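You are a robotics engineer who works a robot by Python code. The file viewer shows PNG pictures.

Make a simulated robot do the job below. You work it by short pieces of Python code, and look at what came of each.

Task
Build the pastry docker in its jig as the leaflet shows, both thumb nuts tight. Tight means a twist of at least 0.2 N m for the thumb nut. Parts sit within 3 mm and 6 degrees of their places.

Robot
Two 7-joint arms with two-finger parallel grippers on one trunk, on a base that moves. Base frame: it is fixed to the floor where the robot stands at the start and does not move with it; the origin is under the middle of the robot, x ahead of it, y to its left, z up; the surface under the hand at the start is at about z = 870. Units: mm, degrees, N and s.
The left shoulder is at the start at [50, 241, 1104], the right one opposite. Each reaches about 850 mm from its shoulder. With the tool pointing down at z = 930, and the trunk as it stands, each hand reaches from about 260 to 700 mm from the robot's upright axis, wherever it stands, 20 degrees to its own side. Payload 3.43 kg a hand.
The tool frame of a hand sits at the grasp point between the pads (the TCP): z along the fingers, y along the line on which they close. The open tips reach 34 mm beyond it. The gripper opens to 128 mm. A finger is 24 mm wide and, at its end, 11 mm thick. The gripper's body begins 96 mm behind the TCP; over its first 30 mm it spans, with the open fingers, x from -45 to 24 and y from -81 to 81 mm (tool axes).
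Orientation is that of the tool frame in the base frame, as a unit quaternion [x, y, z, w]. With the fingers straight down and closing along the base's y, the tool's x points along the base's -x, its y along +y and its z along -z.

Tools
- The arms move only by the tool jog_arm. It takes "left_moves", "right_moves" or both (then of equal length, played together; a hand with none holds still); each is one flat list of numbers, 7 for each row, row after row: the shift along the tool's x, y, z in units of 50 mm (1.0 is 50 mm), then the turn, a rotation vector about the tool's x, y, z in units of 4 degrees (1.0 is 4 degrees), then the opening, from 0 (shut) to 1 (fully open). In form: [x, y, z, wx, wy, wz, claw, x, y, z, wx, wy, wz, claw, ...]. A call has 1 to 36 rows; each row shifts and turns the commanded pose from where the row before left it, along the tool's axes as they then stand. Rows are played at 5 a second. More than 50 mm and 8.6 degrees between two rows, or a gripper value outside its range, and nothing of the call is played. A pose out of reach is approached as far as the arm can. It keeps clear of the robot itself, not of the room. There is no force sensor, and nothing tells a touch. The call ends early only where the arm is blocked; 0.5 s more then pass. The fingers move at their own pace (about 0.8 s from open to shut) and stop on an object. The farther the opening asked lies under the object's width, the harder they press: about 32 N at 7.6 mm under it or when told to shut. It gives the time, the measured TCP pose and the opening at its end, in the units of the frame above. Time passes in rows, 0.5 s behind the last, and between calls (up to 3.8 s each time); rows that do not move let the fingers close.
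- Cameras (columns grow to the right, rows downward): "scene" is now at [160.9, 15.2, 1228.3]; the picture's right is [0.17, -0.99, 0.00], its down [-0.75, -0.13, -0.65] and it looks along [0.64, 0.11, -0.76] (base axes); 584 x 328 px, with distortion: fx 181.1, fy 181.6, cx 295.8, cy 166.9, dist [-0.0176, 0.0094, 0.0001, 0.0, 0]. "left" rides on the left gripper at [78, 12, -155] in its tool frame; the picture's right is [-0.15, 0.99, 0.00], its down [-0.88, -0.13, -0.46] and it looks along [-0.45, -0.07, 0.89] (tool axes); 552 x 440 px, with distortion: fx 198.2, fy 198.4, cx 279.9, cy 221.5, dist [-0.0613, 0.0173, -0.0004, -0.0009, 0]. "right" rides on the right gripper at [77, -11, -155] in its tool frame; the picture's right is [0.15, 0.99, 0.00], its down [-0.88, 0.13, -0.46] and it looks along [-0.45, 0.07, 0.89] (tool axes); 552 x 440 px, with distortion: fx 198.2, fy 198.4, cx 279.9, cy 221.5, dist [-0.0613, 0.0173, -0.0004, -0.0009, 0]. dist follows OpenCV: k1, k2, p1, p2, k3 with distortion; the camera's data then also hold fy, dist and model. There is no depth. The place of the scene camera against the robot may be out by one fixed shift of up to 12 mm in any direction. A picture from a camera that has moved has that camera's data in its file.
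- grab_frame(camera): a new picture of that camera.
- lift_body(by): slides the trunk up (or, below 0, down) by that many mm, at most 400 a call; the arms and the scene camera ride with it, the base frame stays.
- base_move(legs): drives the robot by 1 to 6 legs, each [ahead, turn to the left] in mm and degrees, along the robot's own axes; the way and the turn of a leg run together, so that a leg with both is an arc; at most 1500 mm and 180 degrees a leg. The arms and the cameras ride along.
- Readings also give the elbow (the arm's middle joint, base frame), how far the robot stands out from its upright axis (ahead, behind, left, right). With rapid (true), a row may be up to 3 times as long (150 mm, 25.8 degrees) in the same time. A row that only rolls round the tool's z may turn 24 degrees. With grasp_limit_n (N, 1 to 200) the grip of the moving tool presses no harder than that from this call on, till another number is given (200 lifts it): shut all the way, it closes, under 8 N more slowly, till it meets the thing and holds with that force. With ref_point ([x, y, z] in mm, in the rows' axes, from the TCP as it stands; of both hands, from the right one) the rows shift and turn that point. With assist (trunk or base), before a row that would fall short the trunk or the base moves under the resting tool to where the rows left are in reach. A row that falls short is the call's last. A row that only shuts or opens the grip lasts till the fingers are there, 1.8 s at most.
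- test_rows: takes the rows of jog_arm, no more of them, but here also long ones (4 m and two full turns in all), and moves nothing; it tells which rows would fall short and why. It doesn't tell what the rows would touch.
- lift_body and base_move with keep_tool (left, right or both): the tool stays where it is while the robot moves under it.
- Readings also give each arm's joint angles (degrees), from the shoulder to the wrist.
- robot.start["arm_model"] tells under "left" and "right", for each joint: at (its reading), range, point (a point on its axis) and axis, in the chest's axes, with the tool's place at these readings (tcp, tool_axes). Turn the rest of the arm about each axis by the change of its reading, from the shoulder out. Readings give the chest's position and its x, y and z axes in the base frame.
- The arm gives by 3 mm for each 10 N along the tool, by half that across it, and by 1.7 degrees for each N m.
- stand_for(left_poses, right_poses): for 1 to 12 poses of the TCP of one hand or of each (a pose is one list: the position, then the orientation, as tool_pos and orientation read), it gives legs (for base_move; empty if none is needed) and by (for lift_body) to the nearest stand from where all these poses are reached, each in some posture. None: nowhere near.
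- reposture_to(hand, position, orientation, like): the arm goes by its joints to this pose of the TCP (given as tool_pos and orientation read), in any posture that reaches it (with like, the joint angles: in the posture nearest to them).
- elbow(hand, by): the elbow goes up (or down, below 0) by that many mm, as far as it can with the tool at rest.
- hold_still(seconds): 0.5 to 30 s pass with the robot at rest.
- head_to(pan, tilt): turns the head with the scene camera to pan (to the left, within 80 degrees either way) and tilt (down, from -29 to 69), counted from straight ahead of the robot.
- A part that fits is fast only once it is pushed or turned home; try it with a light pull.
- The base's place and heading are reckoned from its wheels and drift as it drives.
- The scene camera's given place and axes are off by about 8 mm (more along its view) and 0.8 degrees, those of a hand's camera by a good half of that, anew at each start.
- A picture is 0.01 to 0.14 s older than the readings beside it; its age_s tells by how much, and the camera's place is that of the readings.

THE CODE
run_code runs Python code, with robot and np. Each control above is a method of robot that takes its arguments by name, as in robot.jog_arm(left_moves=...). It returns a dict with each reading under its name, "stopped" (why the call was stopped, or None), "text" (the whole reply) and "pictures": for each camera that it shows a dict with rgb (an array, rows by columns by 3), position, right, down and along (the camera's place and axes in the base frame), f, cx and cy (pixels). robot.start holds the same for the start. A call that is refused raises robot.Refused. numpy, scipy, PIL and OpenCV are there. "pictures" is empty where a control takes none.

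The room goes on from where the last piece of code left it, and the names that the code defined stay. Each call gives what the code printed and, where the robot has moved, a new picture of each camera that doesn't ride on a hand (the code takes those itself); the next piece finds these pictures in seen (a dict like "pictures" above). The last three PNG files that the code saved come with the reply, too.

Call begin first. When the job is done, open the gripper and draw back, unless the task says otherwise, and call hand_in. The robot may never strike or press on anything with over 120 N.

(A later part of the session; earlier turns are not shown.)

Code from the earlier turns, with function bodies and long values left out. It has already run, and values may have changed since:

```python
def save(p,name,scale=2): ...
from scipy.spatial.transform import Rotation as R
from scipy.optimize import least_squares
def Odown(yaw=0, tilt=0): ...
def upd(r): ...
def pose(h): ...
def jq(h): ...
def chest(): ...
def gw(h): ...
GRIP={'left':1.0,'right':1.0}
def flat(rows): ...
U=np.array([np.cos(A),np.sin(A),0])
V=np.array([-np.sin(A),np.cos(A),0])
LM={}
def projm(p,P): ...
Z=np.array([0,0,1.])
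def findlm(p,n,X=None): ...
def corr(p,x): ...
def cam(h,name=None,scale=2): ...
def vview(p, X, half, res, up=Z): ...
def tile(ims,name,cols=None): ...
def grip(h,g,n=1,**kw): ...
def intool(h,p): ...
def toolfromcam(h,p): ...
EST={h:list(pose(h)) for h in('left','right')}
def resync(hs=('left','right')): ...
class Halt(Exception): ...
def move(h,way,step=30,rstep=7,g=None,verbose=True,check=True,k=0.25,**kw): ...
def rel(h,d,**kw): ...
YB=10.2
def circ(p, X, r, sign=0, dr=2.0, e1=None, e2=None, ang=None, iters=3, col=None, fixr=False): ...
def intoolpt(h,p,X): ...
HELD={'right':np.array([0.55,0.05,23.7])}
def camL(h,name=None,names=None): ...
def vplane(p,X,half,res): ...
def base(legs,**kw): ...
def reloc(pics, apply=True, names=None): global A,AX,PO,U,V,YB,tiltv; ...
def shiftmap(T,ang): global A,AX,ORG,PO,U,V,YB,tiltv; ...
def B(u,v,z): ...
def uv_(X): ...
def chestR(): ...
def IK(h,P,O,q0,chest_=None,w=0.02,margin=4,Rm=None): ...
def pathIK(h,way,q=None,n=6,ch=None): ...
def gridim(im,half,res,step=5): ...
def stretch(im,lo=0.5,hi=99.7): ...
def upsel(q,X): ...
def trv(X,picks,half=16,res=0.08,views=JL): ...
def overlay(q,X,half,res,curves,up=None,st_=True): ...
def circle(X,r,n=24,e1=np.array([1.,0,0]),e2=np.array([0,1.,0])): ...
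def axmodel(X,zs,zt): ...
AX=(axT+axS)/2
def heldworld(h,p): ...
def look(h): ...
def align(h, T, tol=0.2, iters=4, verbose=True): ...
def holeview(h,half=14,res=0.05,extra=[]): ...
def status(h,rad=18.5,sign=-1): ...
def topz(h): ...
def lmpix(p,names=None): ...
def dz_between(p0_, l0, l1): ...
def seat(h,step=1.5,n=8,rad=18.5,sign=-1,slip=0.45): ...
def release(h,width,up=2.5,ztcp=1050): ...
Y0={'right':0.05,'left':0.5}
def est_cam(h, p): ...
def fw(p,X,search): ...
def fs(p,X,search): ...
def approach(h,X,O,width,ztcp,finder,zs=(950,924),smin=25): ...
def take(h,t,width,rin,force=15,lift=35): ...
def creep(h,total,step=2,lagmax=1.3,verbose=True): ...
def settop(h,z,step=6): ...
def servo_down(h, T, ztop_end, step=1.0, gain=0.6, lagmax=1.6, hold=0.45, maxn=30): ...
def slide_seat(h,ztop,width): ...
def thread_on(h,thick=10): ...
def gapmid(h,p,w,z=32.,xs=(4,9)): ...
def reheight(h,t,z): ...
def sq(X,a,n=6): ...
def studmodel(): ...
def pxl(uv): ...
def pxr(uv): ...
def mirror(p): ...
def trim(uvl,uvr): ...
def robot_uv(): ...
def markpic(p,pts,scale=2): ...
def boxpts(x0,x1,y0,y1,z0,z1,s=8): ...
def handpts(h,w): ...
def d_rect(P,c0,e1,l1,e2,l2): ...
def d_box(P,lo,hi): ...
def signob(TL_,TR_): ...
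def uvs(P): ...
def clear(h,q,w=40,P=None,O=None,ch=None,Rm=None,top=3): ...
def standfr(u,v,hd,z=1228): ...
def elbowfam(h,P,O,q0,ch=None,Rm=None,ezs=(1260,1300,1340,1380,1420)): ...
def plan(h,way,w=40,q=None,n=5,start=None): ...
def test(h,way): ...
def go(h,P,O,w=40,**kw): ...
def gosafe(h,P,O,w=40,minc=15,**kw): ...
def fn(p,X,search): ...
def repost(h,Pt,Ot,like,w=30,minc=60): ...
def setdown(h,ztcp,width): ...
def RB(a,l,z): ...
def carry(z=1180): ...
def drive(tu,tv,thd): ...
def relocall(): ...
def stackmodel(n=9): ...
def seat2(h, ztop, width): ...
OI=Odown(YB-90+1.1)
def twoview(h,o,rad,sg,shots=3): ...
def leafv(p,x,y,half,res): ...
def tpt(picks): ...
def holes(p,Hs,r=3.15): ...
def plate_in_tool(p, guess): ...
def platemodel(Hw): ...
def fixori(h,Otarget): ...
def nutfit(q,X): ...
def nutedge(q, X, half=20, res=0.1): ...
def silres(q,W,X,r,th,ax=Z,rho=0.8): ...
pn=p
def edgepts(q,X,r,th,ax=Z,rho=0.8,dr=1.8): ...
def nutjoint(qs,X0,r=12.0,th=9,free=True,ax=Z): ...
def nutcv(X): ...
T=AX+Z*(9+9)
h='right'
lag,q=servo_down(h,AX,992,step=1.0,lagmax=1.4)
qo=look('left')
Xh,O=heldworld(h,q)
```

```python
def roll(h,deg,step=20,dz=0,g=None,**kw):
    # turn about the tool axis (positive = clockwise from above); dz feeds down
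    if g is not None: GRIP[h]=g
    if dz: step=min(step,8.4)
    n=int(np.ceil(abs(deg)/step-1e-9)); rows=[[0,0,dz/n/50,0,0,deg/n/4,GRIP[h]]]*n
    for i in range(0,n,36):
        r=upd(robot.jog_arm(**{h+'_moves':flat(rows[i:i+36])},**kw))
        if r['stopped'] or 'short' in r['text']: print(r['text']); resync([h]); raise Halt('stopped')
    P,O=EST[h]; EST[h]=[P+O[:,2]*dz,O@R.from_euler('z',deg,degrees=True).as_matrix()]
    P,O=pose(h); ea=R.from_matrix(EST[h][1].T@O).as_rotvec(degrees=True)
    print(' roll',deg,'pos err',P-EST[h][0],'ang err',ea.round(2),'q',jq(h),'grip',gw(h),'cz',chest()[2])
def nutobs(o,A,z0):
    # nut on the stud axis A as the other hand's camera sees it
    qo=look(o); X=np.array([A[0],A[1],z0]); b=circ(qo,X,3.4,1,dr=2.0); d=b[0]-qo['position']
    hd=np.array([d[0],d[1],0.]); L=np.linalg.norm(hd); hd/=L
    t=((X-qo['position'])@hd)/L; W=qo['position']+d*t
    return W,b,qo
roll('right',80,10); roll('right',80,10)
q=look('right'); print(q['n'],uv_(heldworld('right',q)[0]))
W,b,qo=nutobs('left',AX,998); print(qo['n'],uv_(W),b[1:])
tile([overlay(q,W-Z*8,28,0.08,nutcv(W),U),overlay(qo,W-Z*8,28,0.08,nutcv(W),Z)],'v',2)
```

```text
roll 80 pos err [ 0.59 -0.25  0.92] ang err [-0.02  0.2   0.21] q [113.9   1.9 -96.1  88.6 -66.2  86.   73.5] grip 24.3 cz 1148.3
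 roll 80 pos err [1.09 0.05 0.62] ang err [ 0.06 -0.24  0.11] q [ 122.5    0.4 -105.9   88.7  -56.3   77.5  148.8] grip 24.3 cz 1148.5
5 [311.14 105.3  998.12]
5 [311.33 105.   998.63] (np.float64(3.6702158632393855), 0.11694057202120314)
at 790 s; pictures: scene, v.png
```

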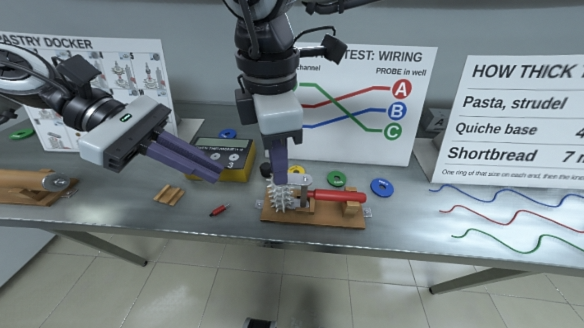

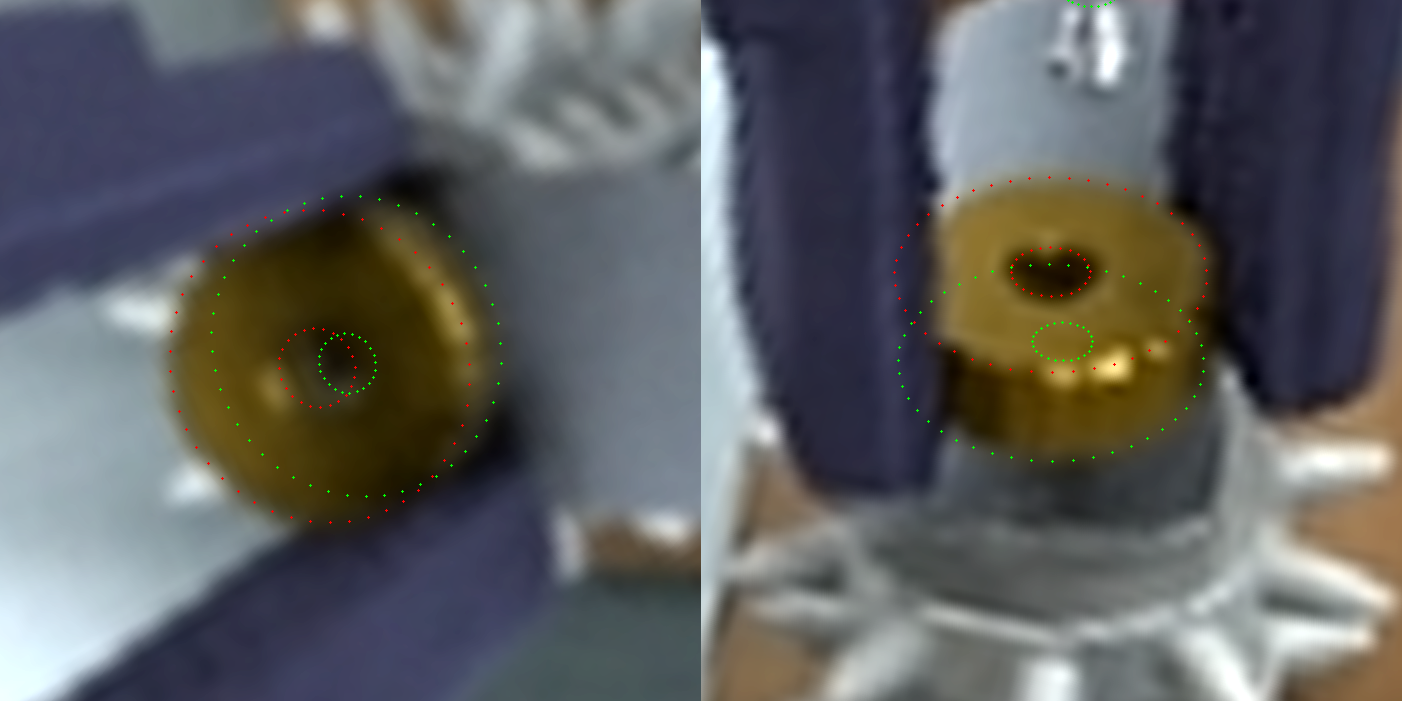

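```python
def zlog(h,o,A):
    q=look(h); X=heldworld(h,q)[0]; s='   own n%d %s'%(q['n'],uv_(X).round(2))
    yaw=np.degrees(np.arctan2(EST[h][1][:,0]@U,EST[h][1][:,0]@V))
    if min(abs(yaw),180-abs(yaw))<35:
        W,b,qo=nutobs(o,A,X[2]); s+='  obs n%d %s r %.2f'%(qo['n'],uv_(W).round(2),b[1])
    print(s,'cmd top',round(EST[h][0][2]-HELD[h][2],1)); return q
for d in (-80,-80,-80,-80):
    roll('right',d,16); zlog('right','left',AX)
```

```text
roll -80 pos err [ 0.69 -0.65  0.52] ang err [ 0.11  0.11 -0.01] q [113.4   2.2 -95.8  88.8 -66.5  86.1  73.4] grip 23.1 cz 1148.5
   own n5 [310.73 105.09 997.88] cmd top 997.0
 roll -80 pos err [ 0.99 -0.45  0.82] ang err [-0.21  0.14  0.07] q [107.2   2.4 -89.2  88.7 -73.   92.   -4.2] grip 23.1 cz 1149.2
   own n4 [310.84 105.29 997.64]  obs n5 [310.57 104.94 999.2 ] r 3.32 cmd top 997.0
 roll -80 pos err [ 0.99 -0.65  0.92] ang err [ 0.11 -0.27 -0.18] q [102.    1.9 -83.4  88.6 -78.4  97.5 -83.2] grip 23.1 cz 1149.2
   own n5 [310.34 104.85 998.01] cmd top 997.0
 roll -80 pos err [ 0.89 -1.45  1.32] ang err [-0.01  0.02 -0.21] q [  98.2    1.4  -79.3   88.6  -81.9  101.2 -162.7] grip 23.1 cz 1149.2
   own n4 [310.94 104.48 997.85]  obs n5 [310.63 104.94 999.08] r 3.43 cmd top 997.0
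at 795 s; pictures: scene
```

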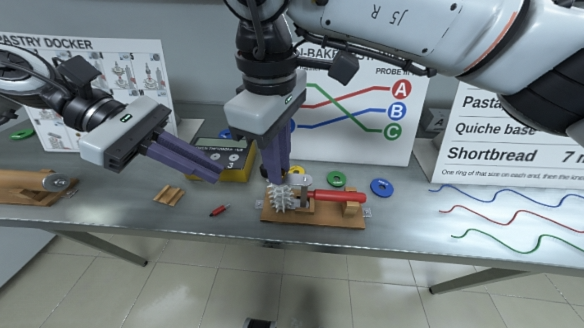

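```python
q=look('right'); W,b,qo=nutobs('left',AX,999); print(intoolpt('right',q,W))
tile([overlay(q,W-Z*8,28,0.08,nutcv(W),U),overlay(qo,W-Z*8,28,0.08,nutcv(W),Z)],'v',2)
pi_=intool('right',q['raw']); pj=intool('right',pn); c=np.array([0,0,28.])
tile([stretch(vview(x,c,25,0.08,np.array([1.,0,0]))[0]) for x in (pj,pi_)],'w',2)
```

```text
[ 0.22  0.61 22.94]
at 795 s; pictures: v.png, w.png
```

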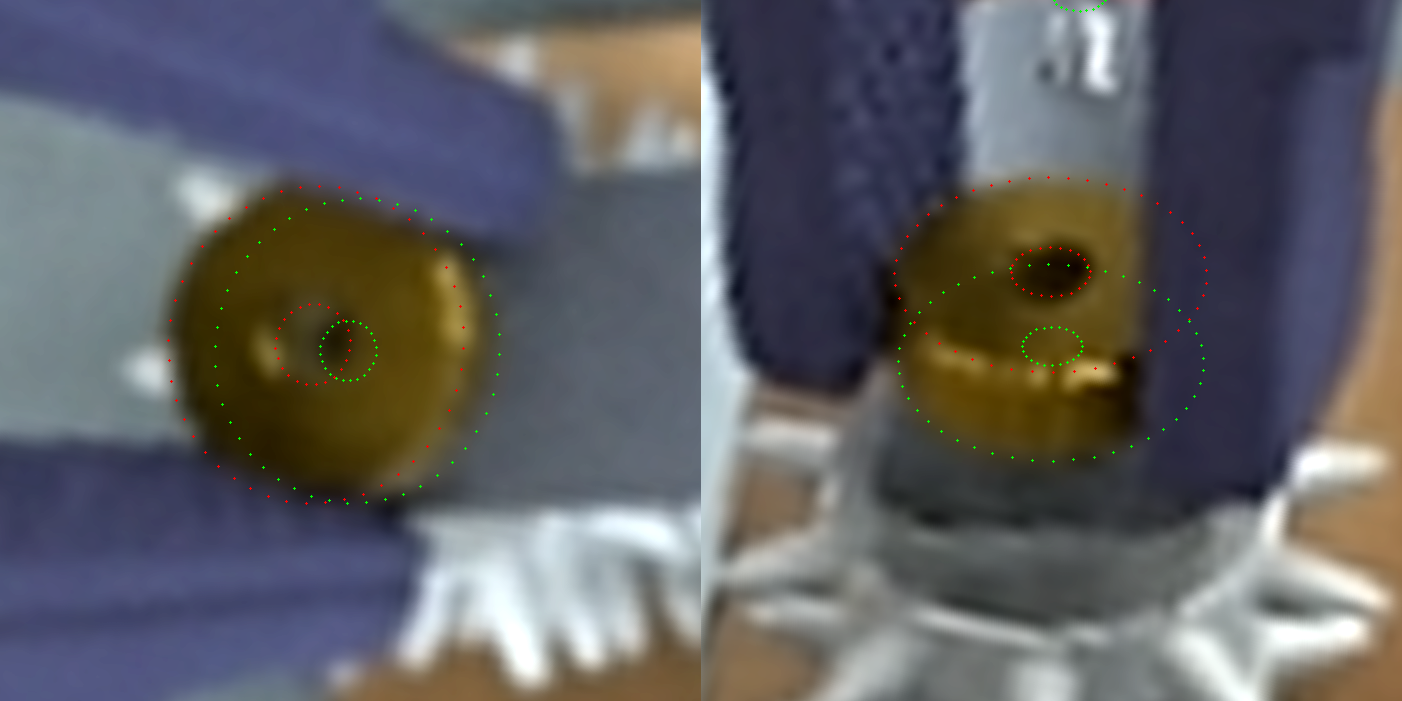

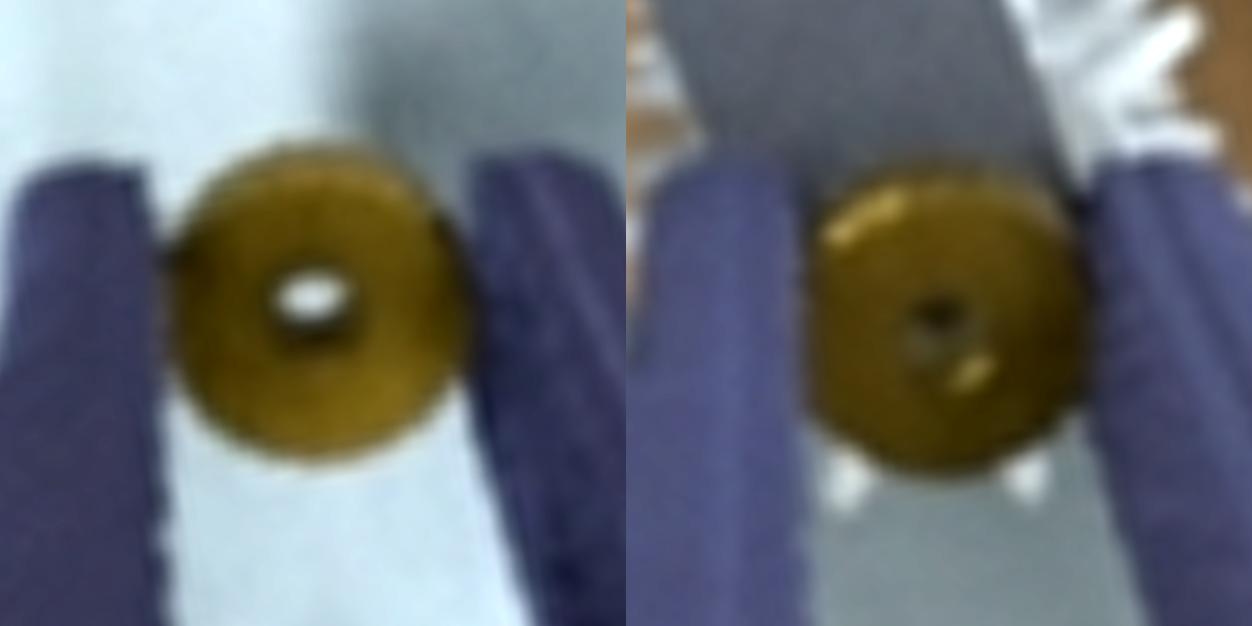

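```python
HELD['right']=np.array([0.2,0.3,23.0])
for d in (80,80,80,85):
    roll('right',d,12); zlog('right','left',AX)
q=look('right'); W,b,qo=nutobs('left',AX,998); print(intoolpt('right',q,W))
tile([overlay(q,W-Z*8,28,0.08,nutcv(W),U),overlay(qo,W-Z*8,28,0.08,nutcv(W),Z)],'v',2)
```

```text
roll 80 pos err [ 0.69 -1.05  1.02] ang err [0.11 0.07 0.39] q [101.7   1.9 -83.4  88.4 -78.3  97.4 -82.8] grip 23.1 cz 1152.1
   own n5 [310.85 105.44 999.  ] cmd top 998.2
 roll 80 pos err [-1.11 -0.35 -0.28] ang err [0.13 0.01 0.32] q [106.7   2.1 -88.8  88.3 -73.3  92.6  -4.1] grip 23.1 cz 1151.9
   own n4 [311.2  105.52 998.38]  obs n5 [310.75 104.95 998.4 ] r 3.45 cmd top 998.2
 roll 80 pos err [-1.11 -0.65 -0.48] ang err [ 0.15 -0.12  0.46] q [113.4   2.  -96.   88.5 -66.4  86.   73.6] grip 23.1 cz 1150.3
   own n5 [311.02 104.99 998.54] cmd top 998.2
 roll 85 pos err [-1.11 -0.85 -0.68] ang err [ 0.22  0.05 -0.05] q [ 122.3    0.3 -105.7   88.8  -56.7   77.8  154.1] grip 23.1 cz 1150.4
   own n5 [310.24 104.46 998.5 ]  obs n5 [310.12 104.91 998.14] r 3.44 cmd top 998.2
[-0.29  0.33 23.36]
at 803 s; pictures: scene, v.png
```

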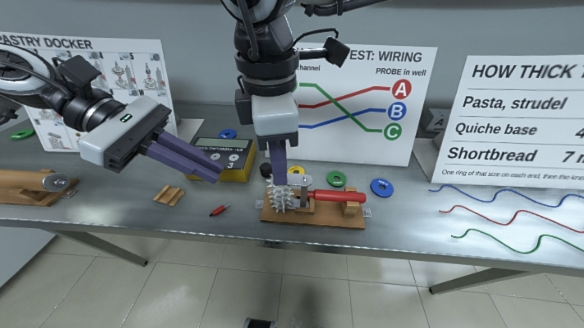

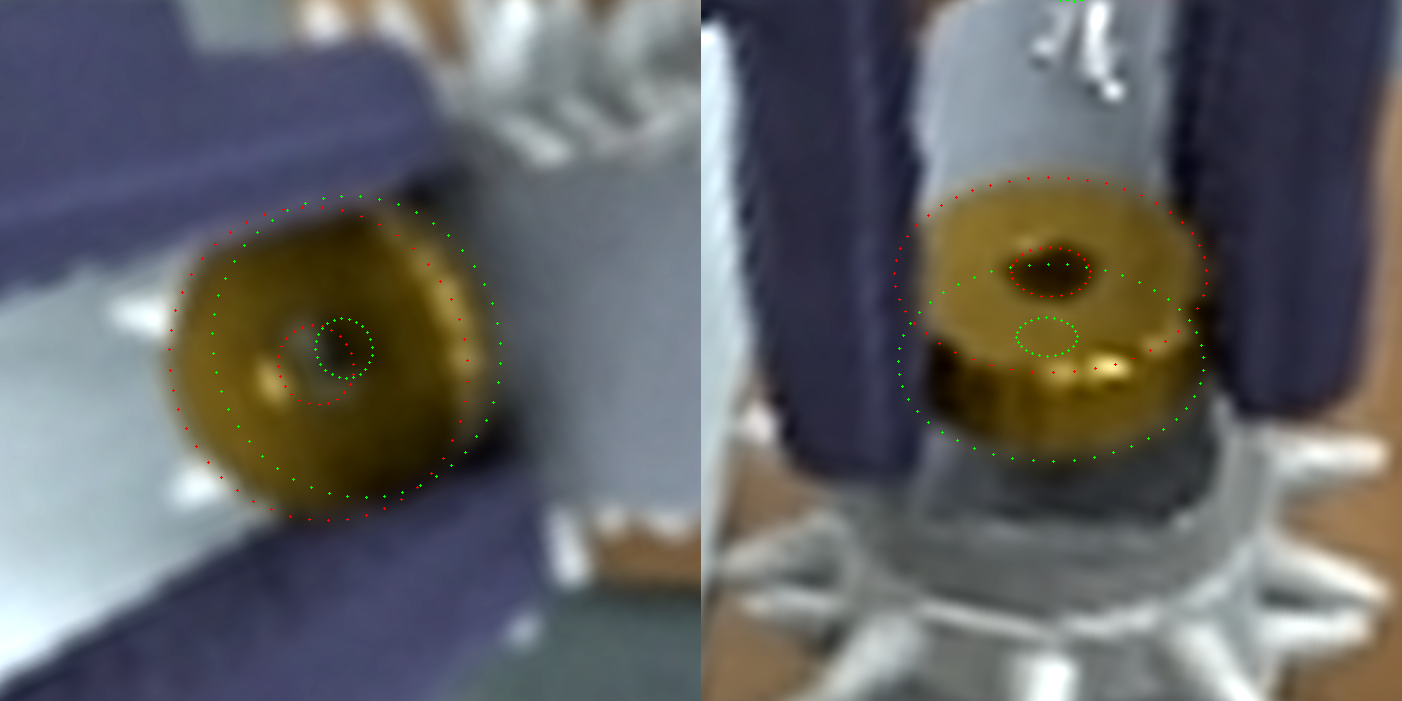

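```python
print(grip('right',33/128,2))
q=look('right'); W,b,qo=nutobs('left',AX,998); print(uv_(W),intoolpt('right',q,W))
tile([overlay(q,W-Z*8,28,0.08,nutcv(W),U),overlay(qo,W-Z*8,28,0.08,nutcv(W),Z)],'v',2)
```

```text
33.0
code20:12: RuntimeWarning: overflow encountered in cast
  uv=projm(p,P).astype('f4')
[311.03 104.97 998.33] [-0.12 -0.62 22.17]
at 804 s; pictures: scene, v.png
```

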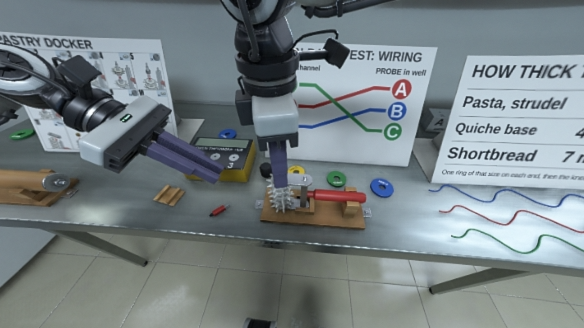

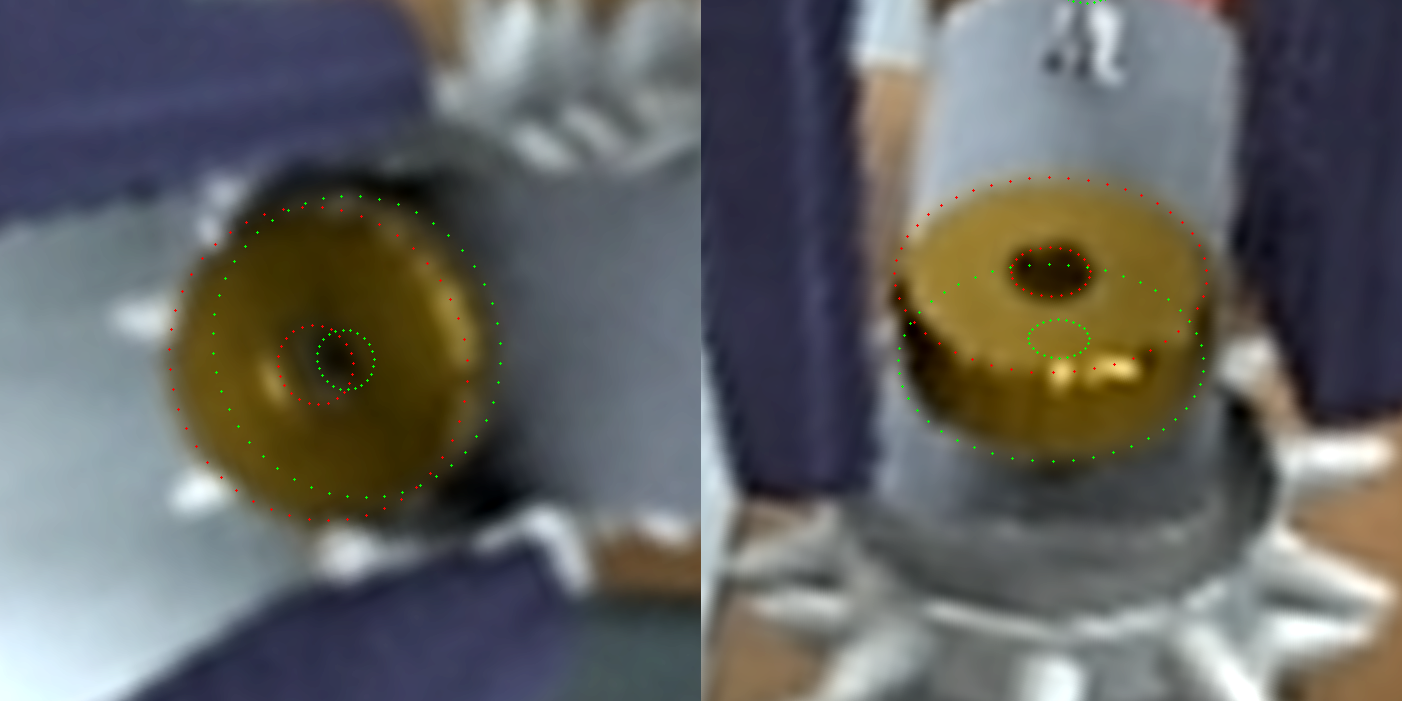

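```python
def centre(h,A,ztcp,tol=0.5,iters=2):
    for i in range(iters):
        q=look(h); P,O=toolfromcam(h,q); c=P+O@np.array([0.,Y0[h],27]); e=A-c; e[2]=ztcp-P[2]
        if q['n']<3: print('   centre: no landmarks'); return
        if np.linalg.norm(e[:2])<tol and abs(e[2])<0.7: break
        rel(h,e,verbose=False)
    print('   centre err',e.round(2),'n',q['n'],'tcp z',P[2].round(1))
def stroke(h,o,A,ztop,ztcp,deg=320,force=20,op=33,step=20):
    back=jq(h)[6]+163 if h=='right' else None
    roll(h,-deg,24); centre(h,A,ztcp)
    w=grip(h,10/128,1,grasp_limit_n=force); w=grip(h,10/128,1); rel(h,(0,0,-1.0),verbose=False); print('   gripped',w)
    roll(h,deg,step); grip(h,op/128,1)
    W,b,qo=nutobs(o,A,ztop-0.9); print('  nut',uv_(W),'r',round(b[1],2),'n',qo['n'],'open',gw(h)); return W,qo
W,qo=stroke('right','left',AX,998.3,1023)
W,qo=stroke('right','left',AX,W[2],1022)
tile([overlay(qo,W-Z*8,28,0.08,nutcv(W),Z)],'v',1)
```

```text
roll -320 pos err [-0.11 -0.85 -0.38] ang err [0.15 0.   0.  ] q [  98.1    1.3  -79.4   88.6  -82.2  101.2 -157.5] grip 33.0 cz 1150.4
   centre: no landmarks
   gripped 23.4
 roll 320 pos err [ 2.09 -0.35 -0.38] ang err [ 0.1  -0.14  0.05] q [ 121.8    0.5 -105.3   88.7  -57.2   78.2  154.2] grip 23.0 cz 1149.9
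  nut [310.99 104.97 997.12] r 3.35 n 5 open 33.0
 roll -320 pos err [-0.31  0.15 -0.18] ang err [ 0.15  0.   -0.16] q [  98.     1.2  -79.5   88.5  -82.3  101.1 -157.5] grip 33.0 cz 1149.8
   centre: no landmarks
   gripped 23.7
 roll 320 pos err [0.39 0.95 0.12] ang err [-0.1  -0.02  0.2 ] q [ 120.2    0.6 -103.8   88.4  -58.9   79.5  155. ] grip 23.3 cz 1148.9
  nut [311.23 104.99 996.64] r 3.38 n 5 open 33.1
at 824 s; pictures: scene, v.png
```

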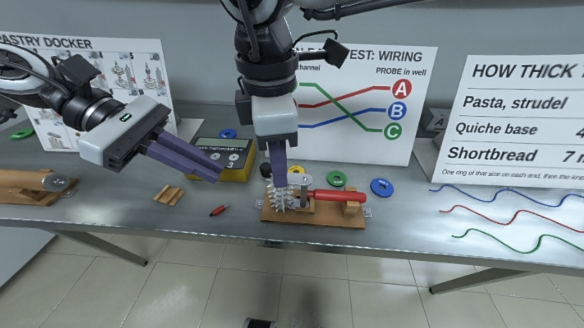

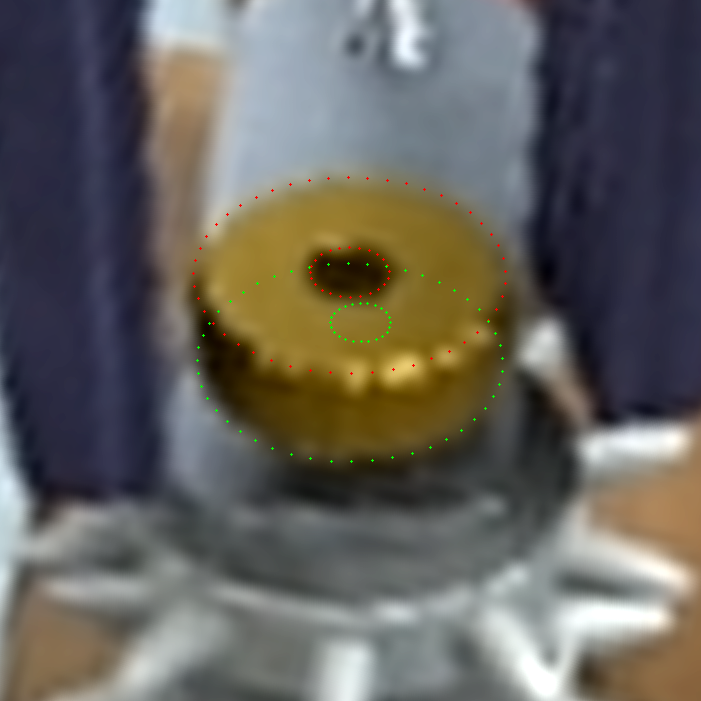

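```python
def stroke(h,o,A,ztop,ztcp,deg=320,force=20,op=33,step=20):
    centre(h,A,ztcp); roll(h,-deg,24)
    w=grip(h,10/128,1,grasp_limit_n=force); w=grip(h,10/128,1); rel(h,(0,0,-1.0),verbose=False); print('   gripped',w)
    roll(h,deg,step); grip(h,op/128,1)
    W,b,qo=nutobs(o,A,ztop-0.9); print('  nut',uv_(W),'r',round(b[1],2),'n',qo['n'],'open',gw(h)); return W,qo
for i in range(4):
    W,qo=stroke('right','left',AX,W[2],1019.3)
tile([overlay(qo,W-Z*8,28,0.08,nutcv(W),Z)],'v',1)
```

```text
centre err [ 0.28 -0.33 -0.86] n 5 tcp z 1020.2
 roll -320 pos err [ 0.53  0.19 -0.79] ang err [ 0.08  0.09 -0.16] q [  97.5    1.3  -79.2   88.8  -82.8  101.4 -157.4] grip 33.1 cz 1149.4
   gripped 23.8
 roll 320 pos err [ 1.03 -0.81 -0.39] ang err [ 0.16 -0.05  0.05] q [ 119.7    1.  -103.6   89.3  -59.7   79.2  155.5] grip 23.2 cz 1149.9
  nut [310.7  104.95 995.42] r 3.35 n 5 open 33.2
   centre err [-0.42  0.09  0.46] n 5 tcp z 1018.8
 roll -320 pos err [ 0.14 -0.05  1.32] ang err [ 0.06 -0.07 -0.48] q [  97.1    1.3  -78.8   89.   -83.   101.6 -157.5] grip 33.2 cz 1150.1
   gripped 23.2
 roll 320 pos err [ 1.24 -0.25 -0.38] ang err [ 0.06  0.02 -0.05] q [ 119.3    1.  -102.9   88.8  -60.    80.1  155.6] grip 22.8 cz 1149.2
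  nut [310.32 104.92 995.05] r 3.36 n 5 open 33.1
   centre err [ 0.23 -0.04 -0.1 ] n 5 tcp z 1019.4
 roll -320 pos err [ 0.67 -0.8  -0.61] ang err [ 0.15  0.   -0.25] q [  97.1    1.7  -79.    89.5  -83.   101.3 -157.2] grip 33.1 cz 1152.7
   gripped 23.6
 roll 320 pos err [ 0.37  1.   -0.11] ang err [ 0.09  0.27 -0.31] q [ 118.     1.  -101.6   88.8  -61.7   81.3  156.1] grip 23.6 cz 1150.1
  nut [311.44 105.   995.14] r 3.31 n 5 open 32.6
   centre err [ 0.18 -0.39 -0.38] n 5 tcp z 1019.7
 roll -320 pos err [ 1.48  0.36 -0.05] ang err [ 0.15  0.   -0.41] q [  97.2    1.4  -78.6   88.9  -82.9  101.8 -157.8] grip 32.6 cz 1150.4
   gripped 22.9
 roll 320 pos err [ 0.88 -1.04 -0.65] ang err [ 0.04 -0.24 -0.05] q [ 117.1    1.8 -100.9   89.4  -62.5   81.4  156.6] grip 23.0 cz 1151.9
  nut [310.39 104.92 994.67] r 3.05 n 5 open 33.4
at 864 s; pictures: scene, v.png
```

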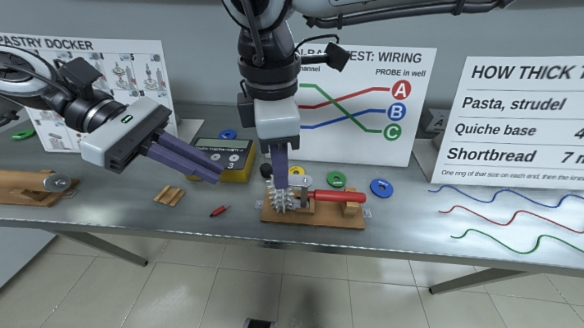

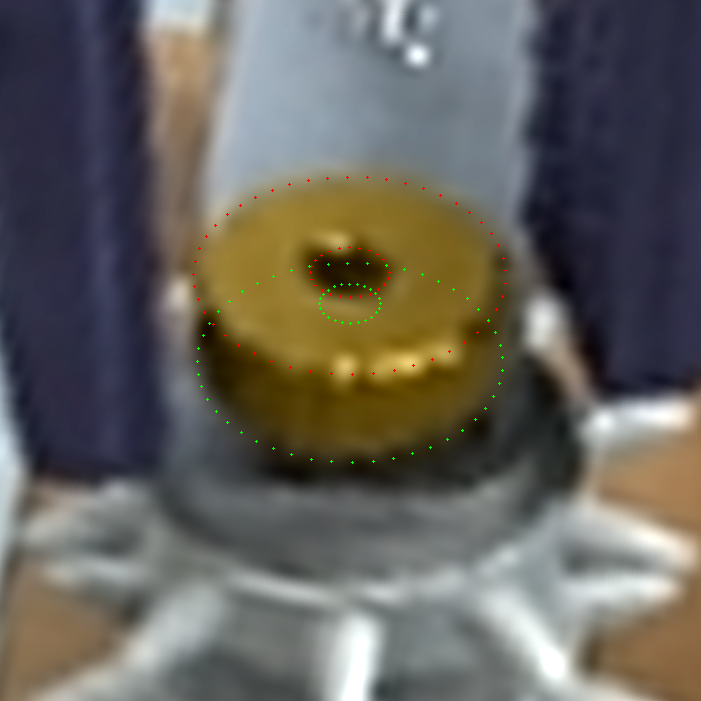

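```python
rel('right',(0,0,15),step=5,verbose=False); rel('right',(0,0,25),verbose=False); roll('right',-165,24)
move('right',[(B(313,-110,1070),OI)])
OH=Odown(YB-90,80)
way=[(B(305,250,1060),Odown(YB+90,-50)),(B(305,250,1060),Odown(YB+90,-50)@R.from_euler('z',-90,degrees=True).as_matrix()),(B(305,250,1060),Odown(YB-90,50)),(B(310,200,1060),OH),(B(310,80,1040),OH)]
print(test('left',way)); 
way2=list(way); way2[1]=(B(305,250,1060),Odown(YB+90,-50)@R.from_euler('z',90,degrees=True).as_matrix())
print(test('left',way2))
```

```text
roll -165 pos err [ 0.68 -0.64 -0.65] ang err [ 0.13  0.01 -0.41] q [105.3   1.5 -81.2  85.9 -75.  100.2  -4.5] grip 33.4 cz 1151.9
right at [ 328.4  -49.2 1070.6] err [-0.02  0.4   0.6 ] ang [0.18, -0.15, 0.06] grip 33.4 q [107.8  39.8 -81.1 110.3 -69.7 103.8 -17.2] cz 1149.2 t 869.7
every row is in reach
left hand would fall short: row 3, 4, 5 (row 3: joint 6, 7 at its end (1 is at the shoulder); short by 1.0 mm and 41.0 degrees; another posture of the arm reaches the last pose; with assist the robot looks for a place from which the rows are in reach)
at 870 s; pictures: scene
```

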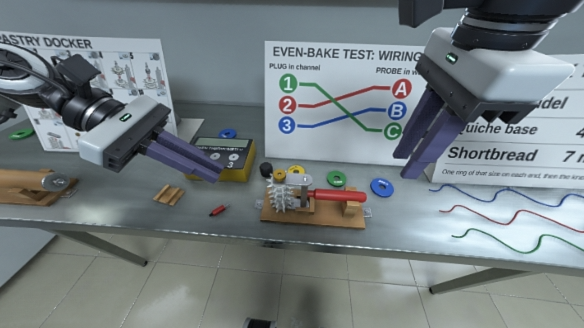

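```python
plan('left',way,13)
move('left',way[:3],step=30,rstep=8)
```

```text
[ 305.  250. 1060.] q [ 79.  79. -66. 114. -46.  73. -56.] err 0.0 elbow [  56.  584. 1143.] (182, 'fingers', 'wiring')
[ 305.  250. 1060.] q [ 85.  79. -73. 114. -45.  72.  33.] err 0.0 elbow [  54.  584. 1149.] (181, 'cam', 'leaf')
[ 305.  250. 1060.] q [ 91.  80. -79. 114. -44.  72. 122.] err 0.0 elbow [  53.  584. 1154.] (164, 'cam', 'leaf')
[ 310.  200. 1060.] q [ 74.  79. -82. 114. -14.  55.  90.] err 0.0 elbow [  52.  584. 1131.] (148, 'cam', 'leaf')
[ 310.   80. 1040.] q [ 75.  63. -86. 120. -21.  33.  96.] err 0.0 elbow [ 130.  551. 1110.] (152, 'cam', 'leaf')
left at [ 258.   303.1 1060.2] err [ 0.73 -0.29  0.2 ] ang [-0.09, 0.15, 0.19] grip 12.4 q [ 85.   79.5 -73.2 114.3 -44.7  72.  122.8] cz 1152.7 t 875.3
at 875 s; pictures: scene
```

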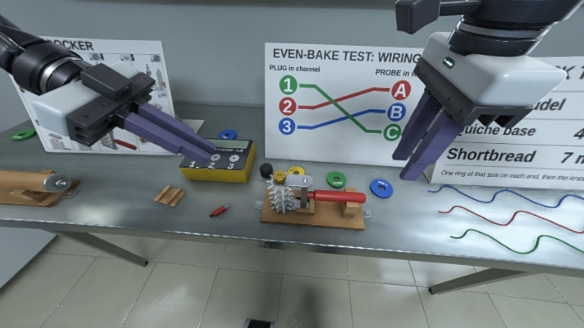

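```python
move('left',[way[3],(B(305,80,1048),OH),(B(305,70,1040),OH)],step=20)
qo=look('left'); print(qo['n'],uv_(qo['position'])); save(qo['raw'],'l.png',2)
X=AX.copy(); X[2]=986
tile([stretch(vview(qo,X,30,0.06,Z)[0])],'v',1)
```

```text
left at [ 289.4  127.3 1041. ] err [0.49 1.11 1.  ] ang [0.3, 0.04, -0.39] grip 12.4 q [ 72.5  62.2 -84.2 120.4 -24.5  32.3  98.4] cz 1155.5 t 878.3
0 [315.4  240.21 989.85]
at 878 s; pictures: scene, l.png, v.png
```

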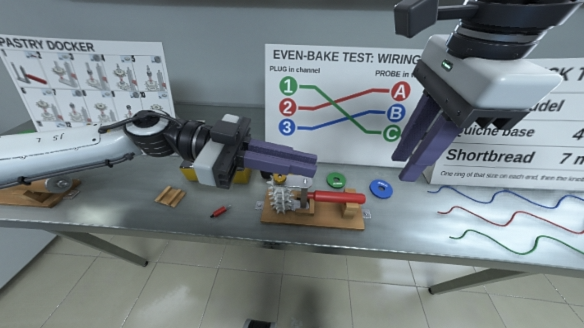

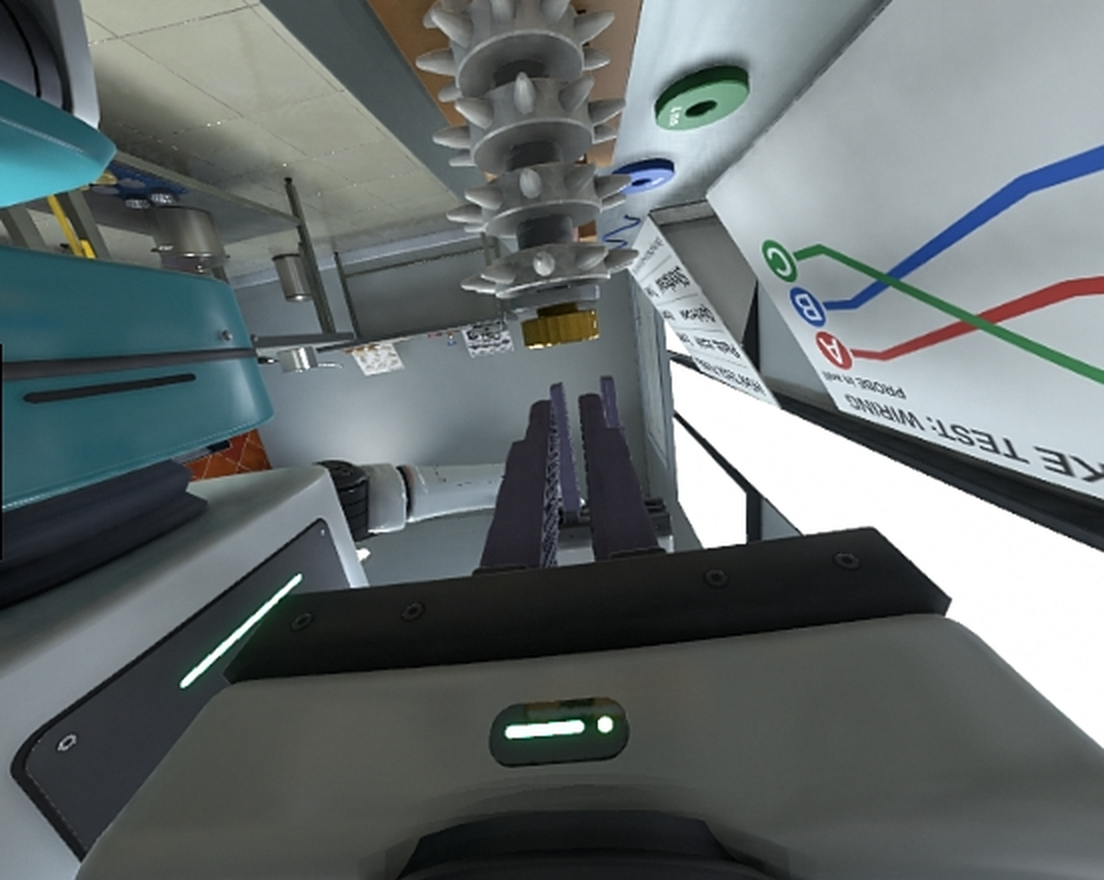

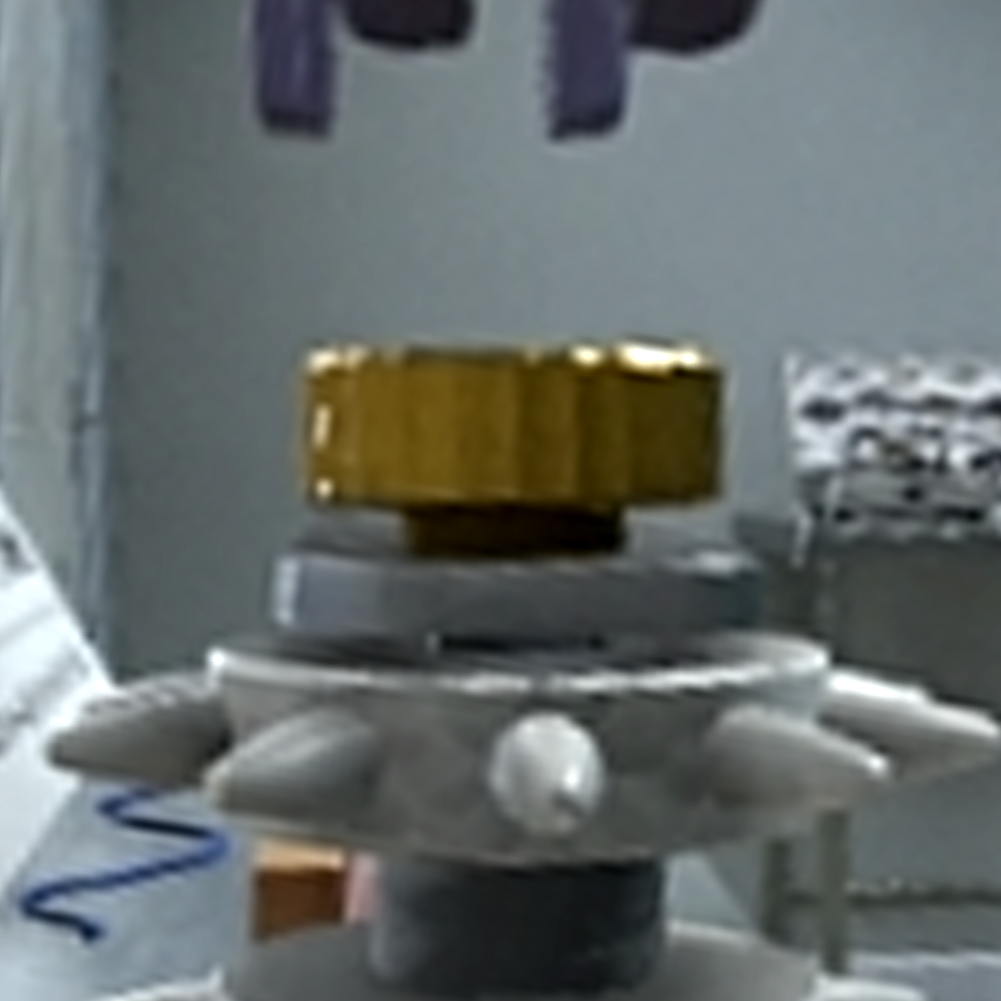

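```python
move('left',[(B(305,55,1033),OH)],step=10)
qo=look('left'); print(qo['n'],uv_(qo['position']))
X=AX.copy(); X[2]=984
im=vview(qo,X,20,0.04,Z)[0]; im=(255*(im/255.)**0.6).astype('u1')
tile([stretch(im)],'v',1)
```

```text
left at [ 291.9  113.  1033.2] err [0.36 1.57 0.2 ] ang [-0.15, -0.02, -0.16] grip 12.4 q [ 71.9  59.7 -85.1 120.5 -25.5  29.3  98.4] cz 1155.5 t 879.1
0 [314.57 226.51 981.61]
at 879 s; pictures: scene, v.png
```

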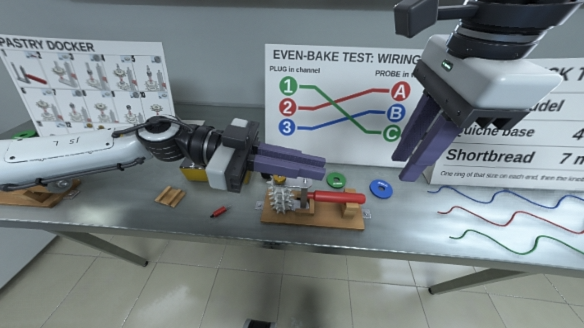

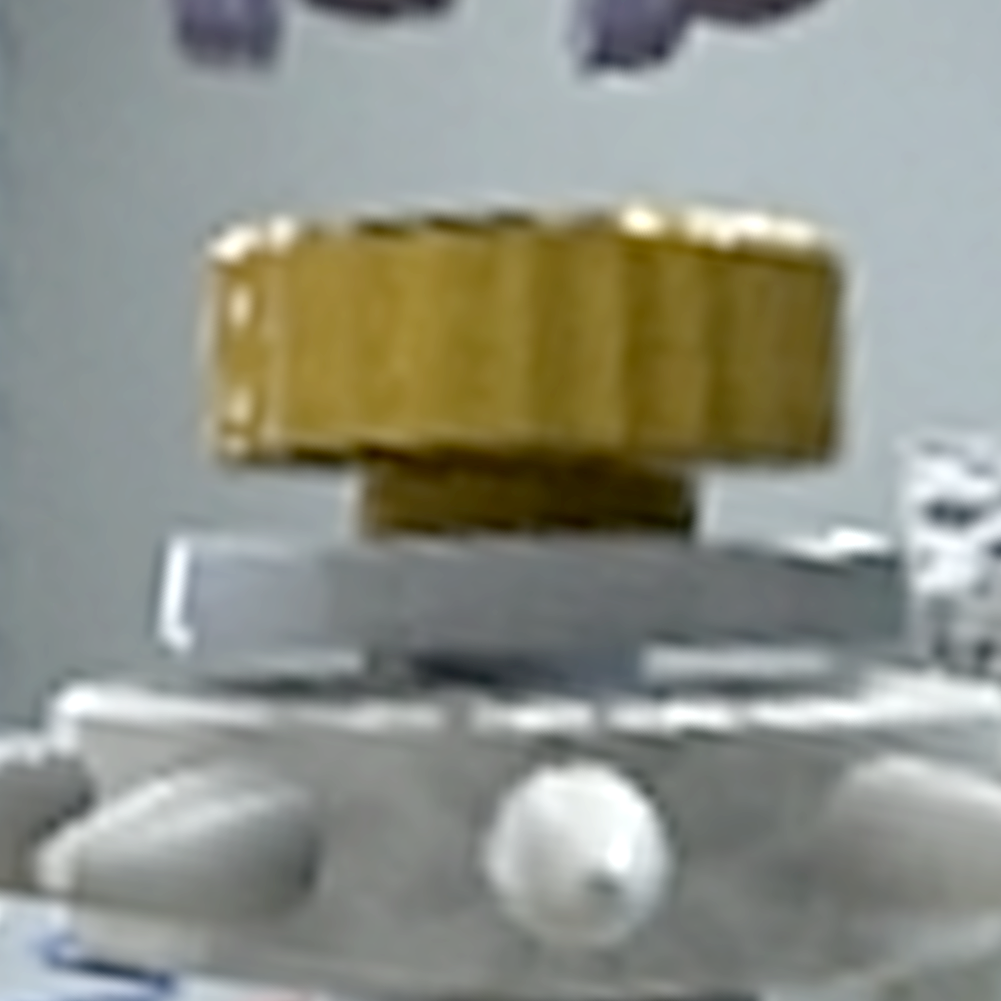

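```python
move('left',[(B(305,55,1045),OH),(B(305,200,1040),OH)],step=25)
h='right'
move(h,[(AX+Z*(1060-991.5),OI)],step=30,g=34/128); move(h,[(AX+Z*(1030-991.5),OI)],step=10,verbose=False); centre(h,AX,1030); rel(h,(0,0,-12),step=4,verbose=False); centre(h,AX,1018.3,0.4,3)
def yawlag(h,n=3):
    out=[]
    for i in range(n):
        q=look(h); P,O=toolfromcam(h,q); out.append(R.from_matrix(O.T@EST[h][1]).as_rotvec(degrees=True)[2])
    rd=R.from_matrix(pose(h)[1].T@EST[h][1]).as_rotvec(degrees=True)[2]
    return np.mean(out),np.std(out),q['n'],rd
def rollq(h,deg):
    n=max(1,int(np.ceil(abs(deg)/2))); r=upd(robot.jog_arm(**{h+'_moves':[0,0,0,0,0,deg/n/4,GRIP[h]]*n}))
    if r['stopped'] or 'short' in r['text']: print(r['text']); resync([h]); raise Halt('stopped')
    EST[h][1]=EST[h][1]@R.from_euler('z',deg,degrees=True).as_matrix()
for d in (-4,-4,1,1,1,1,2,2):
    rollq(h,d); print(d,np.round(yawlag(h),2),jq(h)[6])
qo=look('left'); X=AX.copy(); X[2]=988; tile([stretch(vview(qo,X,30,0.06,Z)[0])],'v',1)
```

```text
left at [ 266.4  254.9 1042.1] err [0.34 0.73 2.1 ] ang [-0.04, -0.02, -0.05] grip 12.4 q [ 66.5  79.5 -78.1 113.5 -14.6  54.9  86.5] cz 1155.5 t 881.0
right at [ 287.4  159.9 1060.8] err [-0.68 -1.62  0.8 ] ang [-0.41, 0.04, -0.03] grip 33.4 q [107.6   1.7 -84.4  86.  -72.7  97.4  -4.9] cz 1157.7 t 883.0
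   centre err [ 0.58 -0.45 -0.14] n 5 tcp z 1030.1
   centre err [ 0.14 -0.07  0.36] n 4 tcp z 1017.9
-4 [-0.    0.    5.    0.08] -7.5
-4 [-0.24  0.    6.    0.02] -11.4
1 [0.16 0.   6.   0.19] -10.6
1 [0.07 0.   6.   0.05] -9.6
1 [0.06 0.   5.   0.22] -8.6
1 [0.09 0.   5.   0.08] -7.6
2 [-0.11  0.    5.    0.04] -5.5
2 [0.26 0.   4.   0.25] -3.8
at 891 s; pictures: scene, v.png
```

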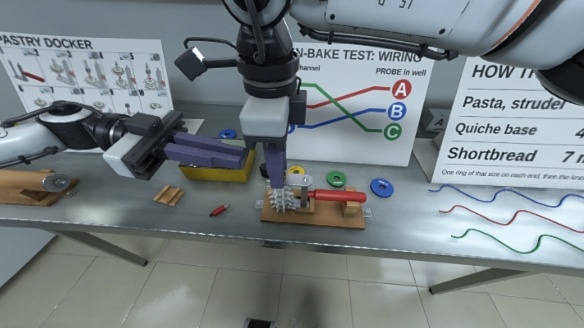

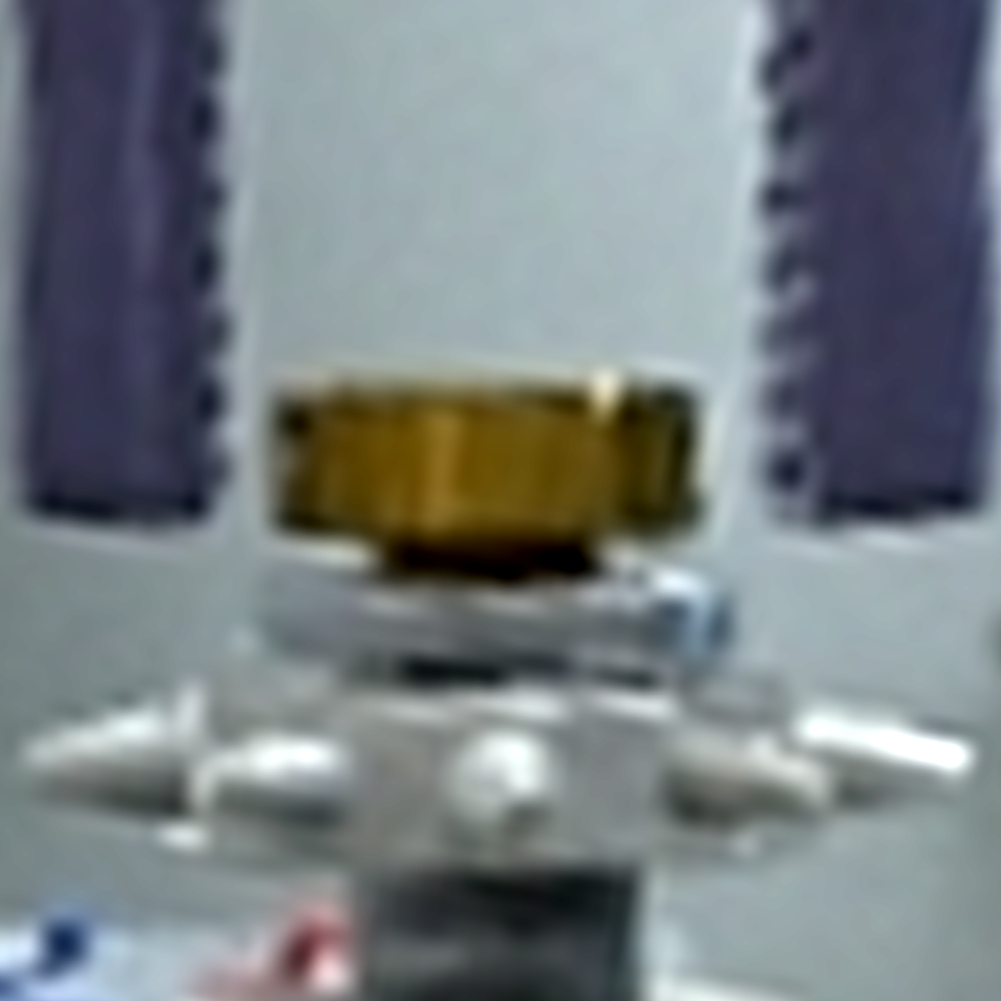

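```python
h='right'
rel(h,(0,0,-2),verbose=False); rollq(h,-10)
def pnp2(p,h,names):
    # landmark fit that leans only weakly on the noisy orientation reading
    pe=est_cam(h,p); ob=[(n,f[0]) for n in names for f in [findlm(p,n)] if f]
    def f(x): return np.r_[np.concatenate([projm(corr(pe,x),LM[n])-uv for n,uv in ob])/0.1,x/np.array([1,1,1,.15,.15,1])]
    s=least_squares(f,np.zeros(6)); return corr(pe,s.x),len(ob)
def lag2(h,names):
    p=cam(h); q,n=pnp2(p,h,names); P,O=toolfromcam(h,q)
    return R.from_matrix(O.T@EST[h][1]).as_rotvec(degrees=True)[2],n,R.from_matrix(pose(h)[1].T@EST[h][1]).as_rotvec(degrees=True)[2]
NM=['Y','s2','s3','c3']
print('open',np.round(lag2(h,NM),2))
for d in (1,1,1): rollq(h,d); print('open',np.round(lag2(h,NM),2),jq(h)[6])
grip(h,0,1,grasp_limit_n=20); print(grip(h,0,2),np.round(lag2(h,NM),2))
ims=[]; X=AX.copy(); X[2]=988
for i in range(12):
    rollq(h,1 if i<6 else 2); print(i,np.round(lag2(h,NM),2),jq(h)[6],gw(h))
    if i%2: ims.append(stretch(vview(cam('left'),X,20,0.08,Z)[0]))
tile(ims,'v',3)
```

```text
open [-0.13  3.   -0.01]
open [-0.07  4.   -0.09] -12.4
open [-0.02  4.    0.18] -11.7
open [-0.01  4.    0.19] -10.6
23.2 [-0.02  4.    0.19]
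0 [0.32 4.   0.37] -10.0 23.2
1 [0.58 4.   0.64] -9.2 23.8
2 [0.46 4.   0.65] -7.9 23.9
3 [0.57 4.   0.67] -7.0 23.9
4 [0.58 4.   0.77] -6.1 23.6
5 [0.36 4.   0.46] -4.7 23.7
6 [0.53 3.   0.68] -2.9 23.9
7 [0.6  3.   0.81] -1.1 24.3
8 [0.51 3.   0.61] 1.0 24.0
9 [0.47 3.   0.75] 2.8 24.1
10 [0.44 3.   0.72] 5.0 24.7
11 [0.52 3.   0.53] 7.1 24.7
at 902 s; pictures: scene, v.png
```

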